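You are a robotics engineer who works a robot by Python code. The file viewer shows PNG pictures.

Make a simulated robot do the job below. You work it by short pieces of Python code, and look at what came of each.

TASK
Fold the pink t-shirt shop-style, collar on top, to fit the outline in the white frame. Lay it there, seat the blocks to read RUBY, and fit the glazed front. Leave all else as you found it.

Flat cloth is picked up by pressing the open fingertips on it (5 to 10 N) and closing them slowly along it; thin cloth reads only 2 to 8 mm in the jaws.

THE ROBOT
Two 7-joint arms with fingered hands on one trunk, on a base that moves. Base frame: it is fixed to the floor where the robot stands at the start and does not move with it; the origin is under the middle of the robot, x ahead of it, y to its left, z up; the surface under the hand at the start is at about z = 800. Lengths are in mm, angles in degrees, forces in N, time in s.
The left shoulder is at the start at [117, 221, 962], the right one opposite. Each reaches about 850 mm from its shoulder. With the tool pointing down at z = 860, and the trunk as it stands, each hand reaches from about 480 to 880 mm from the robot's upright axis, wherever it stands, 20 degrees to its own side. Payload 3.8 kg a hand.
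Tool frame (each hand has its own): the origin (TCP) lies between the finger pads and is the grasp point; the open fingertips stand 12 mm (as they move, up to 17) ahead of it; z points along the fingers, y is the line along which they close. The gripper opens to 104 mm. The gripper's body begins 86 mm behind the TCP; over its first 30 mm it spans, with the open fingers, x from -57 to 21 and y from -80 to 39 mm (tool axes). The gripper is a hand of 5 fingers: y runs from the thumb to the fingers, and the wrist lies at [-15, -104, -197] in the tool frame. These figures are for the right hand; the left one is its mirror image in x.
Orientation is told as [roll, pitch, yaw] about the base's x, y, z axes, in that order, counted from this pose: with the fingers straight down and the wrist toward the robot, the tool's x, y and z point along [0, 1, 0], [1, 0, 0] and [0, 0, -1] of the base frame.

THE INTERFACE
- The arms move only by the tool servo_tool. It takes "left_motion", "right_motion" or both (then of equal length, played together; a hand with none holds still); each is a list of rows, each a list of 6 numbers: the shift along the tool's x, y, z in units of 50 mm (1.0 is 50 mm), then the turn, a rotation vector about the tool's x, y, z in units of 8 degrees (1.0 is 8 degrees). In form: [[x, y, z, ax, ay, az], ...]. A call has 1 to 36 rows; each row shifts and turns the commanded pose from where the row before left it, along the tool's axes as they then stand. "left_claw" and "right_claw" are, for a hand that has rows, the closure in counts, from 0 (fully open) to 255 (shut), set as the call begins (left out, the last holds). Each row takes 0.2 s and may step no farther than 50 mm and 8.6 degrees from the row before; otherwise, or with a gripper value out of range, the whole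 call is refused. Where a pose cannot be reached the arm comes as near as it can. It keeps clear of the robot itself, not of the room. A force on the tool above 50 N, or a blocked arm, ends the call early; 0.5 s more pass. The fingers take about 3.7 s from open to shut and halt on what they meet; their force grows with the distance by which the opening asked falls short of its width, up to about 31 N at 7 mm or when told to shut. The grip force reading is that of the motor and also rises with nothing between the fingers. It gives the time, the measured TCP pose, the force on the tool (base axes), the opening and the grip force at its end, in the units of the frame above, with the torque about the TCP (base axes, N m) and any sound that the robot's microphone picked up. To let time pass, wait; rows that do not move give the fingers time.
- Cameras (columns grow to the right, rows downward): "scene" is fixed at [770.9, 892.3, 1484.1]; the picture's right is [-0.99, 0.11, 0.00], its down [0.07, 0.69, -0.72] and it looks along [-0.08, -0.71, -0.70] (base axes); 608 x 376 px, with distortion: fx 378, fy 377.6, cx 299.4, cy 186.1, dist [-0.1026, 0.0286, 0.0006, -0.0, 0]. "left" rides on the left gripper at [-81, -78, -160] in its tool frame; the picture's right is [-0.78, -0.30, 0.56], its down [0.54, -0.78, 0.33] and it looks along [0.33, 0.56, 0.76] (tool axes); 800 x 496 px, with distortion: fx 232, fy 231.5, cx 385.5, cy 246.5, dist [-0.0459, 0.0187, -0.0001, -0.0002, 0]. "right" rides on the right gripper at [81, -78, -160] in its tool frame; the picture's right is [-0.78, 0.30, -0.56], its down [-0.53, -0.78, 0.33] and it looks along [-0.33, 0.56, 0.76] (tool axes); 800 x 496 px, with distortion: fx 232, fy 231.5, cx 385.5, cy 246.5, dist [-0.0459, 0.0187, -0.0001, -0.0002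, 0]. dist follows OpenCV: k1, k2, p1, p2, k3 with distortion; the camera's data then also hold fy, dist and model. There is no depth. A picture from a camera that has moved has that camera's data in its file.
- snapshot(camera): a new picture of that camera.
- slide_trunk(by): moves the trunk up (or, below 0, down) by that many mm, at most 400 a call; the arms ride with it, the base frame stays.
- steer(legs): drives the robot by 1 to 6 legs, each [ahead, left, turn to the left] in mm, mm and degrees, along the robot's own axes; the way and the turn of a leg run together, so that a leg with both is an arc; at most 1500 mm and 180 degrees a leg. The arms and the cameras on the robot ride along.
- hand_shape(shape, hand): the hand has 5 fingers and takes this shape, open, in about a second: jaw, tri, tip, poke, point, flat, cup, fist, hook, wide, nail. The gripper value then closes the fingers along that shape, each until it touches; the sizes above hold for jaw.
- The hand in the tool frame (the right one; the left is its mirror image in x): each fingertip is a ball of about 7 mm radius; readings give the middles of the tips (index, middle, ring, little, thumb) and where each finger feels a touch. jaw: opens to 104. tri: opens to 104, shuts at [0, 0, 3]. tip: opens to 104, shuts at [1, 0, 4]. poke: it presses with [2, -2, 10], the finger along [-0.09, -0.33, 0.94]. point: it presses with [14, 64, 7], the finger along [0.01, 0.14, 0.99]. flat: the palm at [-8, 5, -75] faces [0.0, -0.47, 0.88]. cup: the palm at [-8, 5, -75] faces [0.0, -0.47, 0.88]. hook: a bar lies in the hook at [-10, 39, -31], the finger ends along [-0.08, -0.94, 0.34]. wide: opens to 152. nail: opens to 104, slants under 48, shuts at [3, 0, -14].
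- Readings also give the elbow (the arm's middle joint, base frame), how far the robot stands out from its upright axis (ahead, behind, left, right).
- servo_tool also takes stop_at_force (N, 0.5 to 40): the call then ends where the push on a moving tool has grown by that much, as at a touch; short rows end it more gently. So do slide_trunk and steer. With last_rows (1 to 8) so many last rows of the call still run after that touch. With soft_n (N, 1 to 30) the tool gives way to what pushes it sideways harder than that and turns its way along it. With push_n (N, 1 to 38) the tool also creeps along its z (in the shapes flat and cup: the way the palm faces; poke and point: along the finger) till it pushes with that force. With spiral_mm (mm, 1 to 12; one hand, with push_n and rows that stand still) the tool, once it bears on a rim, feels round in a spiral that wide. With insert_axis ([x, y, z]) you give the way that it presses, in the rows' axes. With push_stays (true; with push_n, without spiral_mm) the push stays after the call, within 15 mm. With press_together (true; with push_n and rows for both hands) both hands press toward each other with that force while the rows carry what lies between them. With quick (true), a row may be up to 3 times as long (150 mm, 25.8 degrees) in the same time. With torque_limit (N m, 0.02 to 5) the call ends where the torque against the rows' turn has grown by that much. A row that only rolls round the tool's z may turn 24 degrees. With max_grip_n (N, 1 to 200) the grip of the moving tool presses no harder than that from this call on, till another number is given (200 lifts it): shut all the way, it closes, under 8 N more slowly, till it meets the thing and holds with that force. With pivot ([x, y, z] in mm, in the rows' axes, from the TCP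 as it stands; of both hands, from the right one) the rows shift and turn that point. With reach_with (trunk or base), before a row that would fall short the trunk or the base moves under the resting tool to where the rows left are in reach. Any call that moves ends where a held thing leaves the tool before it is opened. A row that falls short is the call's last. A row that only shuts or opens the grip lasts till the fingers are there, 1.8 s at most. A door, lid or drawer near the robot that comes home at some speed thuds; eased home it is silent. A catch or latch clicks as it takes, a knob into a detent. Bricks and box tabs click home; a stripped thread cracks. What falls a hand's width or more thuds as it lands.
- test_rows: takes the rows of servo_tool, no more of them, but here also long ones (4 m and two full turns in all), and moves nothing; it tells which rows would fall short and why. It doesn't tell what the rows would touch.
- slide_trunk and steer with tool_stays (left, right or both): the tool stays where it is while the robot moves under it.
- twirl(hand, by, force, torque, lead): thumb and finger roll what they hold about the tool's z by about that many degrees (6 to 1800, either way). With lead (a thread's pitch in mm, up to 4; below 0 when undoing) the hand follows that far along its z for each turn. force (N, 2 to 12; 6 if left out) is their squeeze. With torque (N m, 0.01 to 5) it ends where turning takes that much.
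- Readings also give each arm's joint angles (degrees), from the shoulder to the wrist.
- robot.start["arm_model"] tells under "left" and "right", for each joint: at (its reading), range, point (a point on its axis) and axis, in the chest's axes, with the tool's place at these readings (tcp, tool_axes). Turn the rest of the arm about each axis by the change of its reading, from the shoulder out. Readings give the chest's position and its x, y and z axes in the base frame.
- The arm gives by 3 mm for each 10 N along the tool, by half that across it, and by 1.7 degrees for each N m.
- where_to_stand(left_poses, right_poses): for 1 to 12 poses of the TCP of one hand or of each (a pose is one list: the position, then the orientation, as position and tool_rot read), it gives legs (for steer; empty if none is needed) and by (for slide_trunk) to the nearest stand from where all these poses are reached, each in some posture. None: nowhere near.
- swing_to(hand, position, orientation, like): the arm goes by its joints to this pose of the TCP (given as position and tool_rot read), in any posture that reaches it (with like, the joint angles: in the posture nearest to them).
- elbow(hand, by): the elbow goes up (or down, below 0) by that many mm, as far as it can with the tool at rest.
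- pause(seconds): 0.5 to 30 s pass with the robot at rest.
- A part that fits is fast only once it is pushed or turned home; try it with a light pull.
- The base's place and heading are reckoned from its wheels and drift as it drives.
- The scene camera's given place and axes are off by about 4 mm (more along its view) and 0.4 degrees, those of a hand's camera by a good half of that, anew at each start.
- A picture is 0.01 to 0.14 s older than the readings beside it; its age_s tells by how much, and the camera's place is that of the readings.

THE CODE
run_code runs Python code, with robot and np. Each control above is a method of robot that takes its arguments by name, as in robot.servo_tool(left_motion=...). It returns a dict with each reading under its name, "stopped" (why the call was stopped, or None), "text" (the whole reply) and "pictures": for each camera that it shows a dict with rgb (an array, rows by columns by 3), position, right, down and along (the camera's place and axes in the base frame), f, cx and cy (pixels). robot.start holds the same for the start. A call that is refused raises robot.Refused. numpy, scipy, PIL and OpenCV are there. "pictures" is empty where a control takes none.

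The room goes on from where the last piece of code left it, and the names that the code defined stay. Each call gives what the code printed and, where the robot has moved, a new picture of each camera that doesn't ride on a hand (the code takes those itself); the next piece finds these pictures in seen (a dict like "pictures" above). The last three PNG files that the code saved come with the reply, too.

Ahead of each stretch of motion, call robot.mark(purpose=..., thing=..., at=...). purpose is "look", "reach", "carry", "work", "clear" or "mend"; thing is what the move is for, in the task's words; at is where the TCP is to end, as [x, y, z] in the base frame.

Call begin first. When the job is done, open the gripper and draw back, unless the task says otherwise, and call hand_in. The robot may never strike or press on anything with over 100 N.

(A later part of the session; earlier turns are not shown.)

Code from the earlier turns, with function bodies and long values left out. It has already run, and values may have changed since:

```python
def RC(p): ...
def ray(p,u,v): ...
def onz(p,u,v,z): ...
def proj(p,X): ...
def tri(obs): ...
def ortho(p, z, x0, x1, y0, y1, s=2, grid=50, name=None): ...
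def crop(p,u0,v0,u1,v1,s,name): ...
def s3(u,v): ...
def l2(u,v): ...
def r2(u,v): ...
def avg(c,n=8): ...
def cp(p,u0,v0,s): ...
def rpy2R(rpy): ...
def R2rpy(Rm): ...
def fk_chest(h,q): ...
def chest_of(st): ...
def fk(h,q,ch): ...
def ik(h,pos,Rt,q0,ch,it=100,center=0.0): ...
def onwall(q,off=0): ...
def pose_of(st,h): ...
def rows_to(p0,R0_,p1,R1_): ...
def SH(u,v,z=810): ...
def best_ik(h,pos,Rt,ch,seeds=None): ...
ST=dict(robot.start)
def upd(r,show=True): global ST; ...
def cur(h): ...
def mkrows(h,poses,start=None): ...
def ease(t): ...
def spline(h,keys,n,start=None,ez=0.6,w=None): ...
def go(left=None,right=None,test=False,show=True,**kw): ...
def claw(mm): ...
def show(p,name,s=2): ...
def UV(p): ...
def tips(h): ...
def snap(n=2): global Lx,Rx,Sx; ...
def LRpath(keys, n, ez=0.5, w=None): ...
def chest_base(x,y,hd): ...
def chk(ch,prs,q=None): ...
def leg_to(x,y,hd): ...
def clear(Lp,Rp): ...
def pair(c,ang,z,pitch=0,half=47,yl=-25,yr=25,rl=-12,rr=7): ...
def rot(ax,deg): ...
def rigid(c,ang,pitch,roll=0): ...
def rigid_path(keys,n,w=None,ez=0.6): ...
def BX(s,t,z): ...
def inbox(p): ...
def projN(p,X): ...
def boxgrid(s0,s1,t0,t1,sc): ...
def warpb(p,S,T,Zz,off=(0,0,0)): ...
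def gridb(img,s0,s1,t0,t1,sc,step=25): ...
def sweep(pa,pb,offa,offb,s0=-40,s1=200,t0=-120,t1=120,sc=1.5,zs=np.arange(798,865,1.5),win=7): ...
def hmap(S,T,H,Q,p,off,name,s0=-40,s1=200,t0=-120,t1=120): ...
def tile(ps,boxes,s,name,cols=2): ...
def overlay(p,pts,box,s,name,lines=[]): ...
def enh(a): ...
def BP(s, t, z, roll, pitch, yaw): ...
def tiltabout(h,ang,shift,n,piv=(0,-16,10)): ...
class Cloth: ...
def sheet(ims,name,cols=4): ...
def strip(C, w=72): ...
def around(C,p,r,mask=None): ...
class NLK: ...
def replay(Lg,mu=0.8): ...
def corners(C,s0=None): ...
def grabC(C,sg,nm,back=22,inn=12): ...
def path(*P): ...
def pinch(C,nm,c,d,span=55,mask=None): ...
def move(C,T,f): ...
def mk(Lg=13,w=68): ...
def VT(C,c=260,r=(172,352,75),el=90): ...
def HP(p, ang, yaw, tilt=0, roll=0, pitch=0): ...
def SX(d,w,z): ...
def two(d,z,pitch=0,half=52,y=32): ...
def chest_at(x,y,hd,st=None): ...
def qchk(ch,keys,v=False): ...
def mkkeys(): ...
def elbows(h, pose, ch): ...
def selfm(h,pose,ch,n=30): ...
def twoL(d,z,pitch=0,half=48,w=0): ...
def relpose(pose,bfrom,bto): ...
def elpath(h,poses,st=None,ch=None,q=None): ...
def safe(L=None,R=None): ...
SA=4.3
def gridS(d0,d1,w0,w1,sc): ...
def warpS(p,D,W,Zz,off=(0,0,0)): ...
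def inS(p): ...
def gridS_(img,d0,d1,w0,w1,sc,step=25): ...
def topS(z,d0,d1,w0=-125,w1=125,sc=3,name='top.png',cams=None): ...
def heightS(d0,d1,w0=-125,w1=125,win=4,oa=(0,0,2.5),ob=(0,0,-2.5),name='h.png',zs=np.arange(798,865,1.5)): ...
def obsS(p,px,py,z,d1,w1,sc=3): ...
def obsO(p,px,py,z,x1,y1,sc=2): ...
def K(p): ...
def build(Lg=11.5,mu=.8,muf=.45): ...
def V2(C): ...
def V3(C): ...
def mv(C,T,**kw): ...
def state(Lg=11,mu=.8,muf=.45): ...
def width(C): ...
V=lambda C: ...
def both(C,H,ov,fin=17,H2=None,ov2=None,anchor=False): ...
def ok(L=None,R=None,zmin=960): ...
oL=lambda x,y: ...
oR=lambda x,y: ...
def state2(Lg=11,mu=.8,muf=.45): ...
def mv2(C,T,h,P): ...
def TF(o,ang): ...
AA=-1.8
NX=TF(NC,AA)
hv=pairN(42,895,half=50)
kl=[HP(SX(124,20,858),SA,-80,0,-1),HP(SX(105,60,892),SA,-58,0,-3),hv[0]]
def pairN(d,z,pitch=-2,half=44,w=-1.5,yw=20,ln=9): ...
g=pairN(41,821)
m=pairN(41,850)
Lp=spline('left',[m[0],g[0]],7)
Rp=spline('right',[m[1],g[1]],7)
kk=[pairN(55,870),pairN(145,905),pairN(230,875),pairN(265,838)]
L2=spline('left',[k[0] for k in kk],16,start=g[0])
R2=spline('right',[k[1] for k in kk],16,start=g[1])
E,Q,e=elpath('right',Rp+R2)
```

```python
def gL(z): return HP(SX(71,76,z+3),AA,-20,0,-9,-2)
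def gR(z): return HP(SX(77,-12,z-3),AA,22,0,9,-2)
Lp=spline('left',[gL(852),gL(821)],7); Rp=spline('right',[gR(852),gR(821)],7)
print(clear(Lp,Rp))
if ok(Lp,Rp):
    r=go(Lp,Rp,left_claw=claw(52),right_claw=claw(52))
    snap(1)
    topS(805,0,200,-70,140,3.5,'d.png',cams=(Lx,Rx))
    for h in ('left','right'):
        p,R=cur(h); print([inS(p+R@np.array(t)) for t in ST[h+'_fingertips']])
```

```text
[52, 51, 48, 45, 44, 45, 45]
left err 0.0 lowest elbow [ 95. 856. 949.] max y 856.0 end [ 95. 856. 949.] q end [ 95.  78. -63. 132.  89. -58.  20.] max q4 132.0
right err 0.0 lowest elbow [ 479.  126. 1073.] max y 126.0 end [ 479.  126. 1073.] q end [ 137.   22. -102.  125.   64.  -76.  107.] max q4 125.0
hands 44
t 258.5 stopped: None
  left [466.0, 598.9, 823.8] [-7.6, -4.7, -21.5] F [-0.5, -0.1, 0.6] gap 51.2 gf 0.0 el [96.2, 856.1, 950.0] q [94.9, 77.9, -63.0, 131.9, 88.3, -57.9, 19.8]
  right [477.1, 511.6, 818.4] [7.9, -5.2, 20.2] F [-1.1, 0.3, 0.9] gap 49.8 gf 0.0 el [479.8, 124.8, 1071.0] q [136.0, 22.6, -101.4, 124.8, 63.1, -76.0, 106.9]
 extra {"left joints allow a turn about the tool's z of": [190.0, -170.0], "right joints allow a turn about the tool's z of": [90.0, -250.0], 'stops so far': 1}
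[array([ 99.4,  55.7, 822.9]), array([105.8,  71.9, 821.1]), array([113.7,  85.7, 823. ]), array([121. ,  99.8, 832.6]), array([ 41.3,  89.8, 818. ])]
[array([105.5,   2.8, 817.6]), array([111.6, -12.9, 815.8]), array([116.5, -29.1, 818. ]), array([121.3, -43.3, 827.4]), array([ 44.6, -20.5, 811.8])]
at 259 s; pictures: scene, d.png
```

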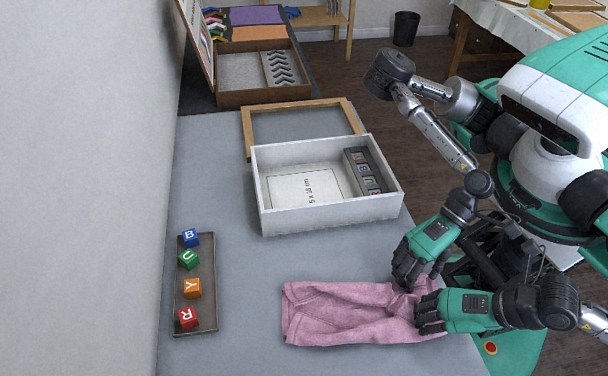

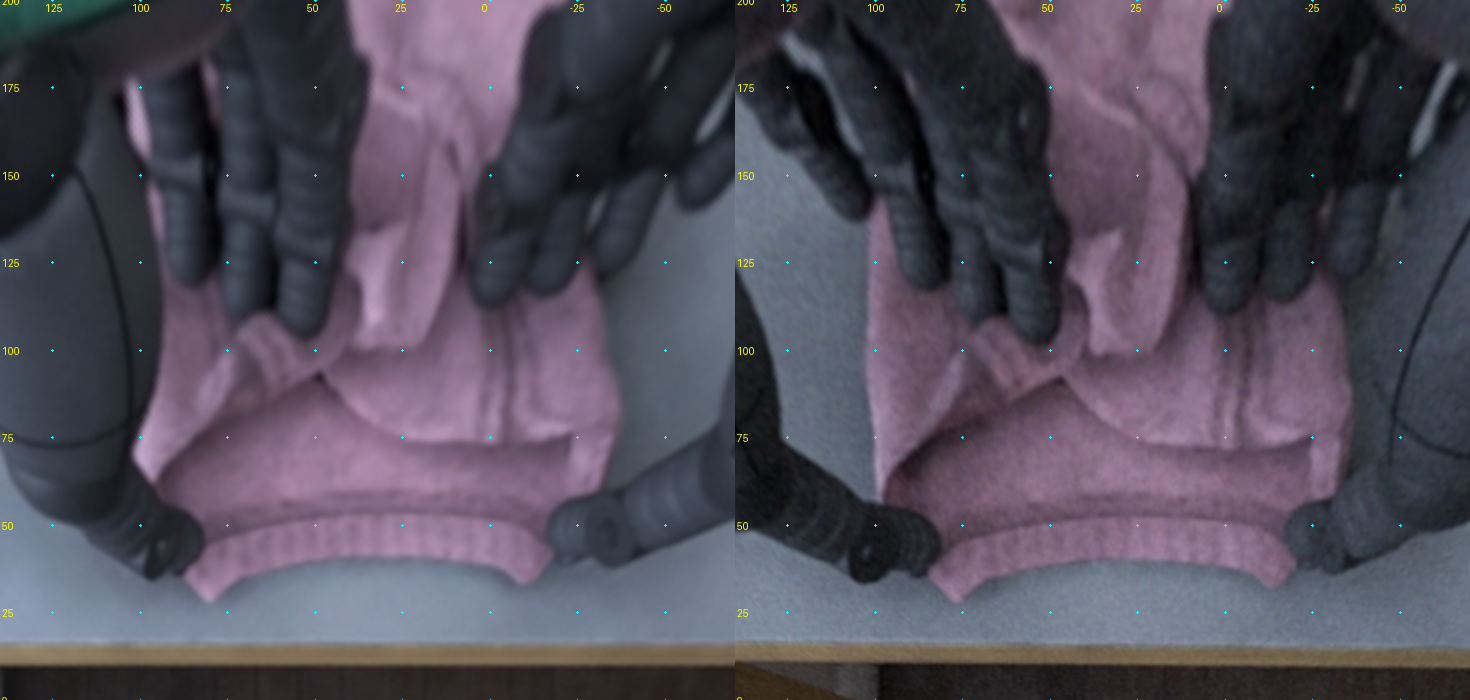

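```python
robot.mark(purpose='work',thing='pink t-shirt (pinch the shoulders)',at=list(map(float,SX(74,32,815))))
r=go([cur('left')]*4,[cur('right')]*4,push_n=6)
r=go([cur('left')]*11,[cur('right')]*11,push_n=6,left_claw=255,right_claw=255)
print(ST['left_fingertips'],ST['right_fingertips'])
snap(2)
topS(805,0,400,-100,150,2.4,'d.png',cams=(Lx,Rx,Sx))
tile([Lx,Rx],[(280,200,520,400)]*2,4,'a.png',2)
```

```text
t 259.6 stopped: None
  left [466.0, 597.9, 818.7] [-7.7, -4.8, -21.5] F [-0.5, 0.2, 2.5] gap 51.8 gf 0.1 el [96.2, 856.0, 949.0] q [94.2, 77.9, -63.4, 132.1, 87.4, -57.1, 20.0]
  right [478.1, 512.5, 814.0] [7.9, -5.2, 20.2] F [-1.2, 0.2, 1.3] gap 49.8 gf 0.1 el [481.0, 127.1, 1068.9] q [135.4, 22.2, -101.9, 124.6, 62.3, -75.9, 107.2]
 extra {'left_mean force': [-0.2, 0.03, 1.2], 'right_mean force': [-1.02, 0.26, 1.1], "left joints allow a turn about the tool's z of": [190.0, -170.0], "right joints allow a turn about the tool's z of": [90.0, -250.0], 'stops so far': 1}
t 264.3 stopped: None
  left [466.3, 596.2, 817.0] [-7.5, -5.0, -21.6] F [0.1, -1.9, 6.6] gap 0.0 gf 31.2 el [96.2, 855.9, 948.0] q [93.8, 77.7, -63.4, 132.2, 86.8, -56.8, 20.1]
  right [478.1, 513.4, 812.5] [8.0, -5.5, 20.2] F [-0.9, 1.5, 6.6] gap 0.0 gf 30.4 el [482.0, 126.9, 1067.0] q [135.1, 22.1, -102.0, 124.5, 61.6, -75.8, 107.4]
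 extra {'left_mean force': [0.47, -1.57, 6.21], 'right_mean force': [-0.63, 1.61, 6.29], "left joints allow a turn about the tool's z of": [190.0, -170.0], "right joints allow a turn about the tool's z of": [90.0, -250.0], 'stops so far': 1}
[[-6.9, 5.5, 4.6], [10.9, 6.3, 3.0], [27.8, 1.2, 0.5], [42.4, 2.0, -13.2], [-1.0, -10.0, 3.5]] [[5.5, 3.2, 3.8], [-11.0, 4.5, 3.4], [-27.6, -0.5, 0.3], [-43.1, 2.4, -12.8], [0.5, -8.3, 2.9]]
at 264 s; pictures: scene, d.png, a.png
```

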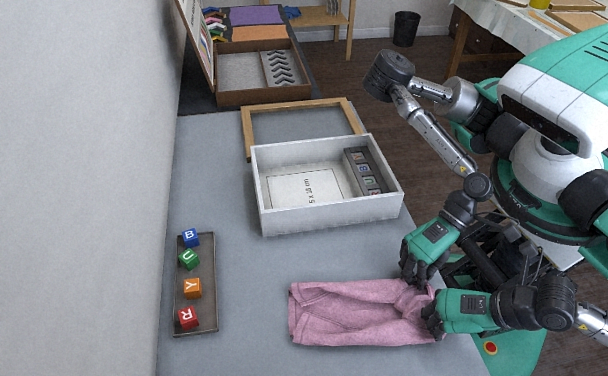

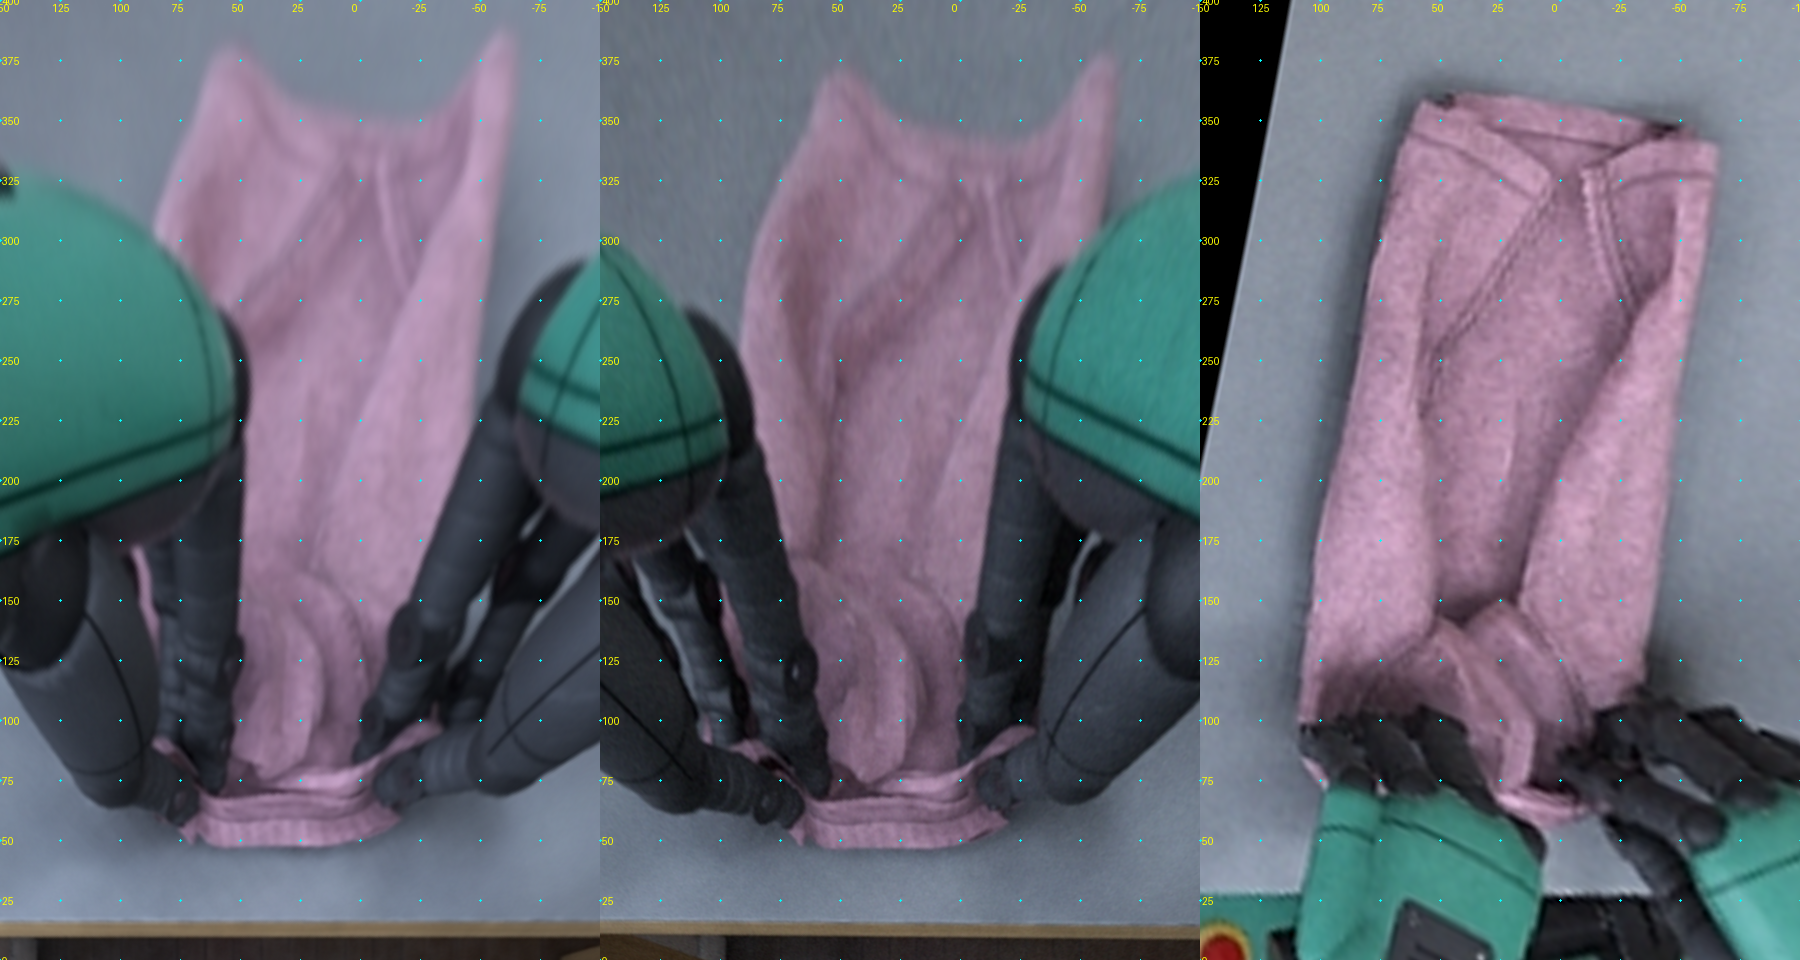

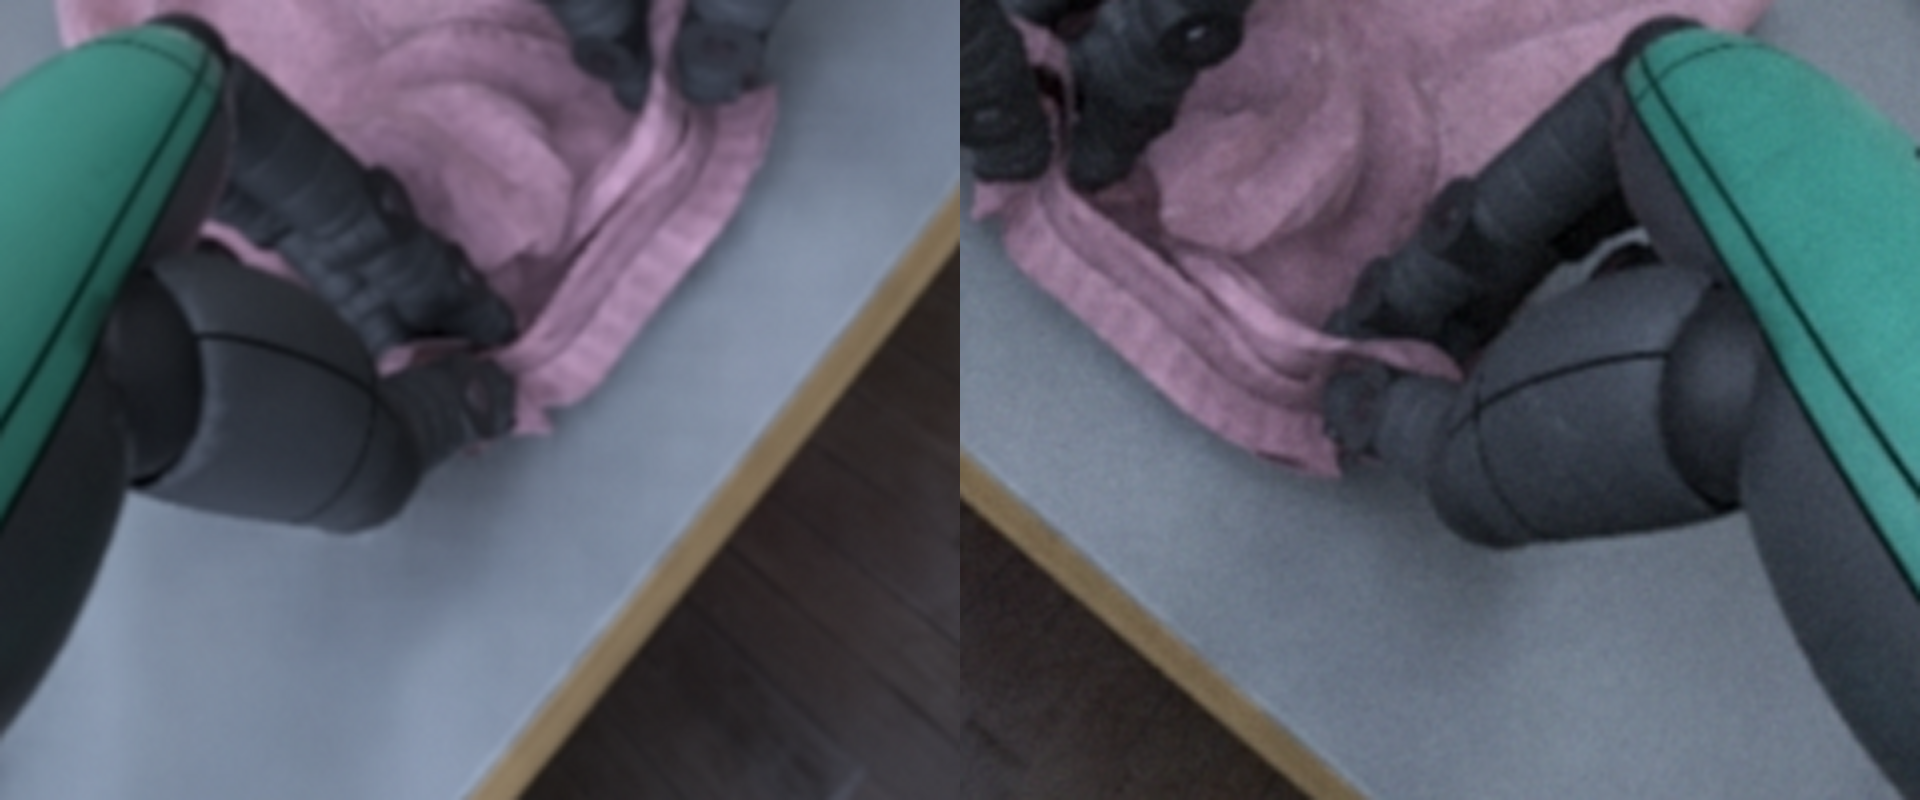

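```python
pl,Rl=cur('left'); pr,Rr=cur('right'); c0=(pl+pr)/2; print(inS(c0))
def mvp(d,w,h,dy,pitch=0):
    c=SX(d,w,c0[2]+h); Q=rot([0,0,1],dy); Qp=rot([0,0,1],AA+dy)@rot([0,1,0],pitch)@rot([0,0,1],-AA-dy)
    return ((c+Q@(pl-c0),Qp@Q@Rl),(c+Q@(pr-c0),Qp@Q@Rr))
v=inS(pl)-inS(pr); print('pinch line normal',np.degrees(np.arctan2(-v[0],v[1])))
kk=[mvp(86,31,45,-1),mvp(135,28,84,-4),mvp(195,23,94,-8),mvp(255,16,80,-11),mvp(292,11,56,-13)]
Lp=spline('left',[k[0] for k in kk],20); Rp=spline('right',[k[1] for k in kk],20)
e=mvp(313,8,18,-13)
if ok(Lp+[e[0]],Rp+[e[1]]):
    robot.mark(purpose='work',thing='pink t-shirt (fold the shoulders over to the hem)',at=list(map(float,SX(313,8,833))))
    r=go(Lp,Rp)
    snap(2)
    topS(810,100,450,-110,140,2.4,'d.png',cams=(Lx,Rx,Sx))
    crop(Sx,265,235,445,365,6,'b.png')
```

```text
[ 74.8  31.8 814.8]
pinch line normal 3.841432358638051
left err 0.0 lowest elbow [322. 737. 941.] max y 855.0 end [322. 737. 941.] q end [105.  26. -65.  59.  94. -68. -21.] max q4 132.0
right err 0.0 lowest elbow [ 490.  138. 1040.] max y 138.0 end [ 490.  138. 1040.] q end [ 129.   20. -104.   85.   66.  -65.   83.] max q4 124.0
hands 41
NOT OK
at 264 s; pictures: none, as the robot has not moved
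```

```python
robot.mark(purpose='work',thing='pink t-shirt (fold the shoulders over to the hem)',at=list(map(float,SX(313,8,833))))
r=go(Lp,Rp)
snap(2)
topS(810,100,450,-110,140,2.4,'d.png',cams=(Lx,Rx,Sx))
crop(Sx,245,235,425,365,6,'b.png')
```

```text
t 269.7 stopped: None
  left [693.2, 592.6, 869.8] [-7.5, -4.8, -34.7] F [-0.1, -0.6, -0.1] gap 0.0 gf 30.6 el [310.9, 753.8, 948.9] q [106.6, 30.1, -62.4, 66.0, 93.7, -72.1, -15.9]
  right [687.0, 508.2, 865.1] [7.7, -5.1, 7.2] F [-1.0, 0.7, 0.8] gap 0.0 gf 30.8 el [486.1, 133.9, 1055.9] q [133.0, 21.1, -101.6, 87.7, 69.3, -70.2, 83.1]
 extra {"left joints allow a turn about the tool's z of": [40.0, -130.0], "right joints allow a turn about the tool's z of": [80.0, -120.0], 'stops so far': 1}
at 270 s; pictures: scene, d.png, b.png
```

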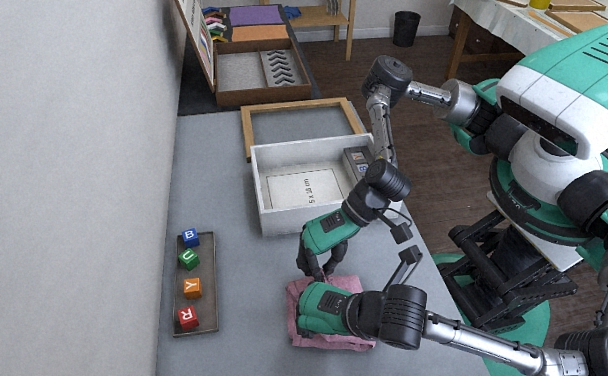

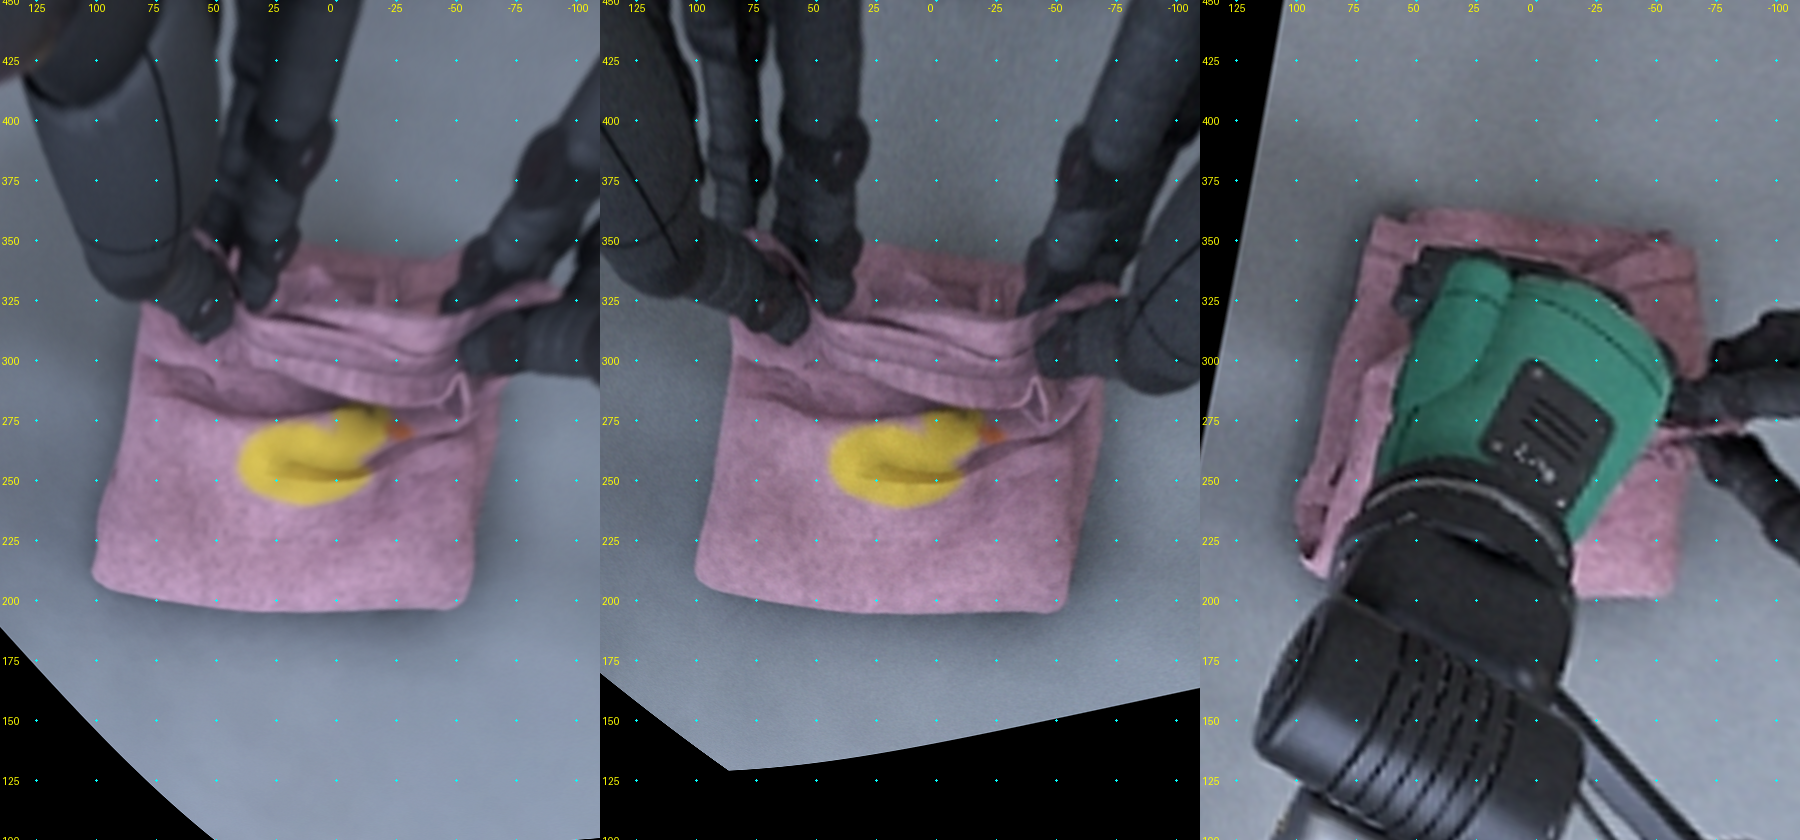

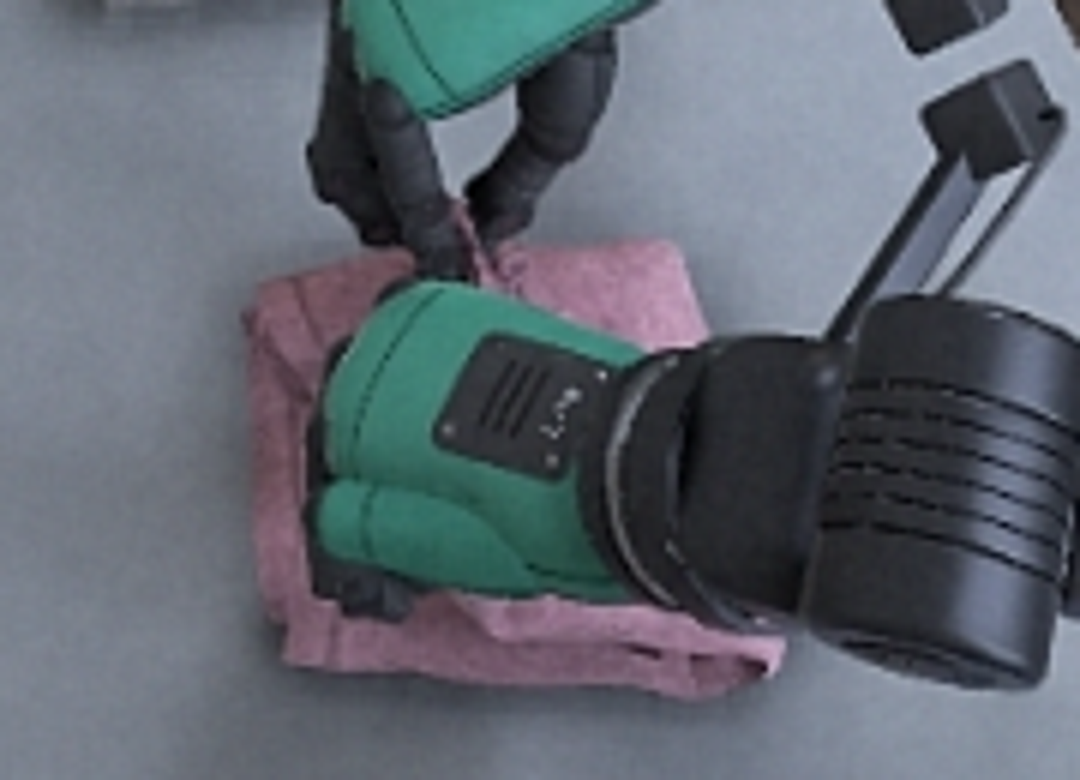

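```python
kk=[mvp(308,8,38,-13),mvp(319,6,17,-13)]
Lp=spline('left',[k[0] for k in kk],5); Rp=spline('right',[k[1] for k in kk],5)
k2=[mvp(336,4,24,-13),mvp(343,3,50,-13),mvp(340,3,85,-13)]
L2=[kk[-1][0]]*3+spline('left',[k[0] for k in k2],8,start=kk[-1][0],ez=0.3); R2=[kk[-1][1]]*3+spline('right',[k[1] for k in k2],8,start=kk[-1][1],ez=0.3)
safe(Lp+L2,Rp+R2)
```

```text
left err 0.0 lowest elbow [328. 731. 938.] max y 749.0 end [352. 690. 988.] q end [115.  15. -62.  39.  95. -75. -26.] max q4 64.0
right err 0.0 lowest elbow [ 492.  140. 1035.] max y 147.0 end [ 484.  147. 1060.] q end [ 134.   18. -101.   75.   74.  -68.   73.] max q4 87.0
hands 41
at 270 s; pictures: none, as the robot has not moved
```

```python
r=go(Lp,Rp)
robot.mark(purpose='clear',thing='pink t-shirt',at=list(map(float,SX(340,3,900))))
r=go(L2,R2,left_claw=claw(44),right_claw=claw(44))
snap(2)
topS(815,150,450,-110,140,2.4,'d.png',cams=(Lx,Rx,Sx))
tile([Lx,Rx],[(230,200,570,460)]*2,3,'a.png',2)
```

```text
t 271.2 stopped: None
  left [720.9, 588.8, 834.8] [-7.4, -5.2, -34.3] F [-0.4, -0.8, 1.1] gap 0.0 gf 30.5 el [327.1, 733.0, 937.9] q [104.6, 24.9, -62.8, 57.6, 92.3, -68.8, -20.6]
  right [714.0, 505.4, 829.5] [8.0, -5.6, 7.2] F [-1.0, 0.6, 1.7] gap 0.0 gf 30.5 el [491.9, 136.0, 1034.0] q [128.6, 20.9, -103.2, 84.1, 65.3, -65.7, 82.4]
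 extra {"left joints allow a turn about the tool's z of": [20.0, -120.0], "right joints allow a turn about the tool's z of": [70.0, -110.0], 'stops so far': 1}
t 273.9 stopped: None
  left [743.5, 588.3, 901.2] [-7.8, -4.7, -34.8] F [-0.2, -0.4, -0.4] gap 43.9 gf 0.0 el [354.0, 685.2, 988.2] q [114.4, 14.1, -60.3, 37.3, 92.8, -76.1, -27.1]
  right [734.8, 504.3, 897.2] [8.0, -5.6, 7.2] F [-1.0, 0.2, 1.0] gap 44.2 gf 0.0 el [485.8, 145.9, 1054.8] q [132.2, 18.8, -98.9, 75.4, 71.9, -68.7, 72.7]
 extra {"left joints allow a turn about the tool's z of": [10.0, -100.0], "right joints allow a turn about the tool's z of": [60.0, -100.0], 'stops so far': 1}
at 274 s; pictures: scene, d.png
```

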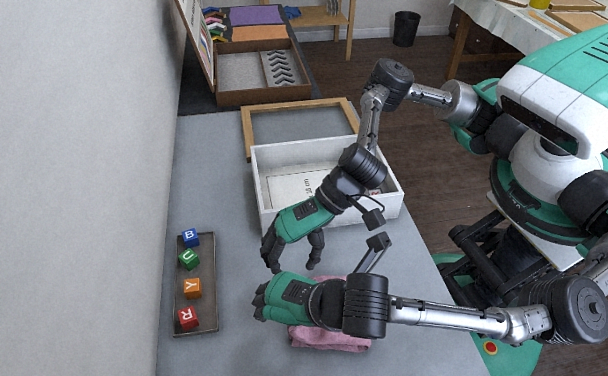

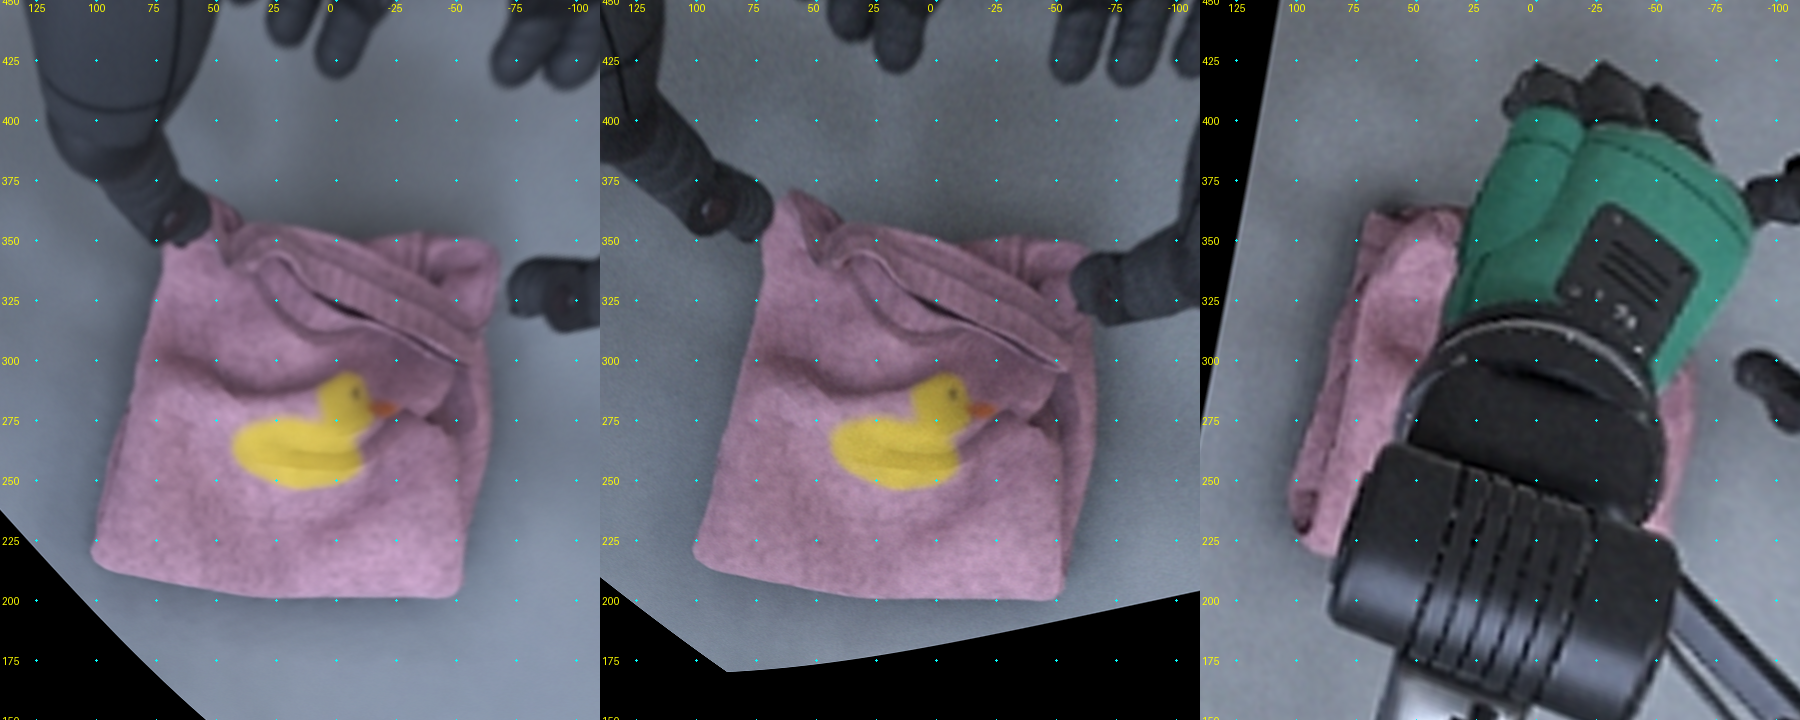

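```python
tile([Lx,Rx],[(290,250,510,450),(270,250,490,450)],4,'e.png',2)
for nm,a,b in (('Rtip',(467,367),(1062-600,370)),('Ltip',(222,200),(795-600,190)),('eye',(356,394),(947-600,394)),('hingeL',(93,552),(695-600,552)),('hemR',(492,245),(1085-600,245)),('neckL',(250,268),(835-600,265)),('Rcorner',(452,430),(1055-600,430))):
    X,res=tri([obsS(Lx,a[0],a[1],815,450,140,2.4),obsS(Rx,b[0],b[1],815,450,140,2.4)]); print(nm,inS(X),res)
print(inS(Lx['position']),inS(Rx['position']))
```

```text
Rtip [293.9 -49.7 825.7] [0.7, 0.7]
Ltip [341.1  49.5 867.1] [0.9, 0.9]
eye [281.9  -3.  835.1] [0.2, 0.2]
hingeL [219.7 102.  810.5] [0.0, 0.0]
hemR [340.8 -57.1 831. ] [0.2, 0.2]
neckL [325.9  38.6 846.7] [0.2, 0.2]
Rcorner [271.8 -51.5 807.5] [0.1, 0.1]
[ 239.7   57.6 1063.6] [ 236.2   14.8 1058.4]
at 274 s; pictures: e.png
```

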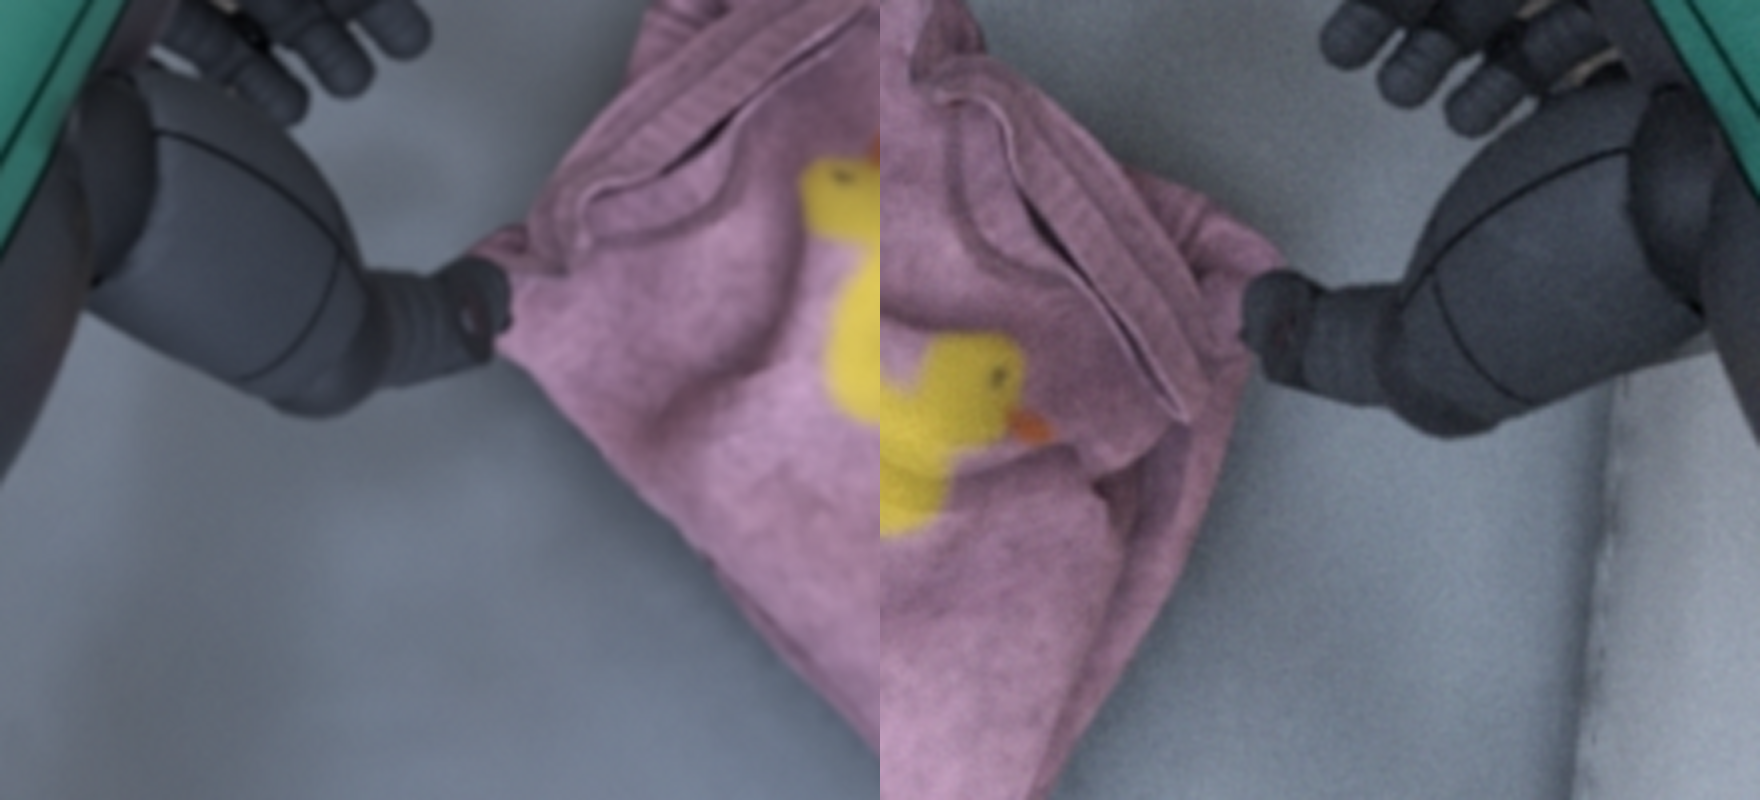

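```python
La,Ra=Lx,Rx
AA=SA-8.5; NX=TF(SX(350,2,0),AA)   # origin: middle of the hem
def pairN(d,z,pitch=-2,half=43,w=0,yw=20,ln=9): return (HP(NX(d,w+half,z+3),AA,-yw,0,-ln,pitch),HP(NX(d,w-half,z-3),AA,yw,0,ln,pitch))
hv=pairN(-105,885,pitch=-8)
Lp=spline('left',[hv[0]],6); Rp=spline('right',[hv[1]],6)
safe(Lp,Rp)
robot.mark(purpose='reach',thing='pink t-shirt (collar)',at=list(map(float,NX(-105,0,885))))
r=go(Lp,Rp)
snap(2)
topS(825,150,450,-110,140,2.4,'d.png',cams=(La,Lx,Ra,Rx))
```

```text
left err 0.0 lowest elbow [255. 802. 933.] max y 802.0 end [255. 802. 933.] q end [101.  44. -59.  92.  84. -66.   5.] max q4 92.0
right err 0.0 lowest elbow [ 486.  140. 1056.] max y 140.0 end [ 483.  112. 1061.] q end [134.  25. -99. 101.  63. -71.  84.] max q4 101.0
hands 38
t 275.6 stopped: None
  left [646.1, 596.3, 887.9] [-5.9, -10.7, -24.1] F [-0.3, -0.6, -0.1] gap 43.9 gf 0.2 el [249.8, 807.0, 946.0] q [105.0, 46.0, -64.1, 92.4, 87.0, -62.8, 6.0]
  right [641.7, 510.8, 881.9] [5.9, -10.5, 15.5] F [-1.2, 0.0, 0.6] gap 44.2 gf 0.0 el [479.0, 113.1, 1072.2] q [137.0, 24.8, -101.9, 100.4, 65.3, -69.2, 85.0]
 extra {"left joints allow a turn about the tool's z of": [90.0, -160.0], "right joints allow a turn about the tool's z of": [110.0, -150.0], 'stops so far': 1}
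at 276 s; pictures: scene
```

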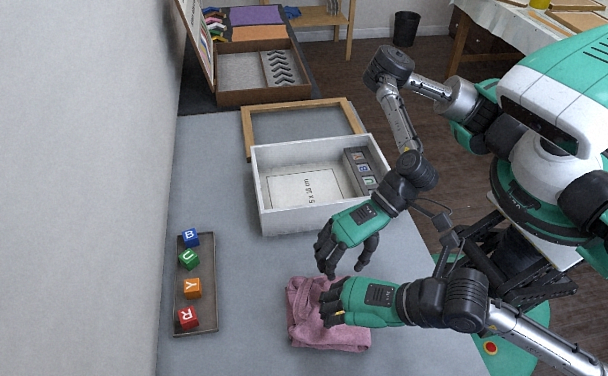

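```python
topS(825,180,420,-100,120,3.5,'d.png',cams=(La,Lx))
topS(825,180,420,-100,120,3.5,'e.png',cams=(Ra,Rx))
crop(Sx,275,255,385,365,8,'b.png')
```

```text
at 276 s; pictures: d.png, e.png, b.png
```

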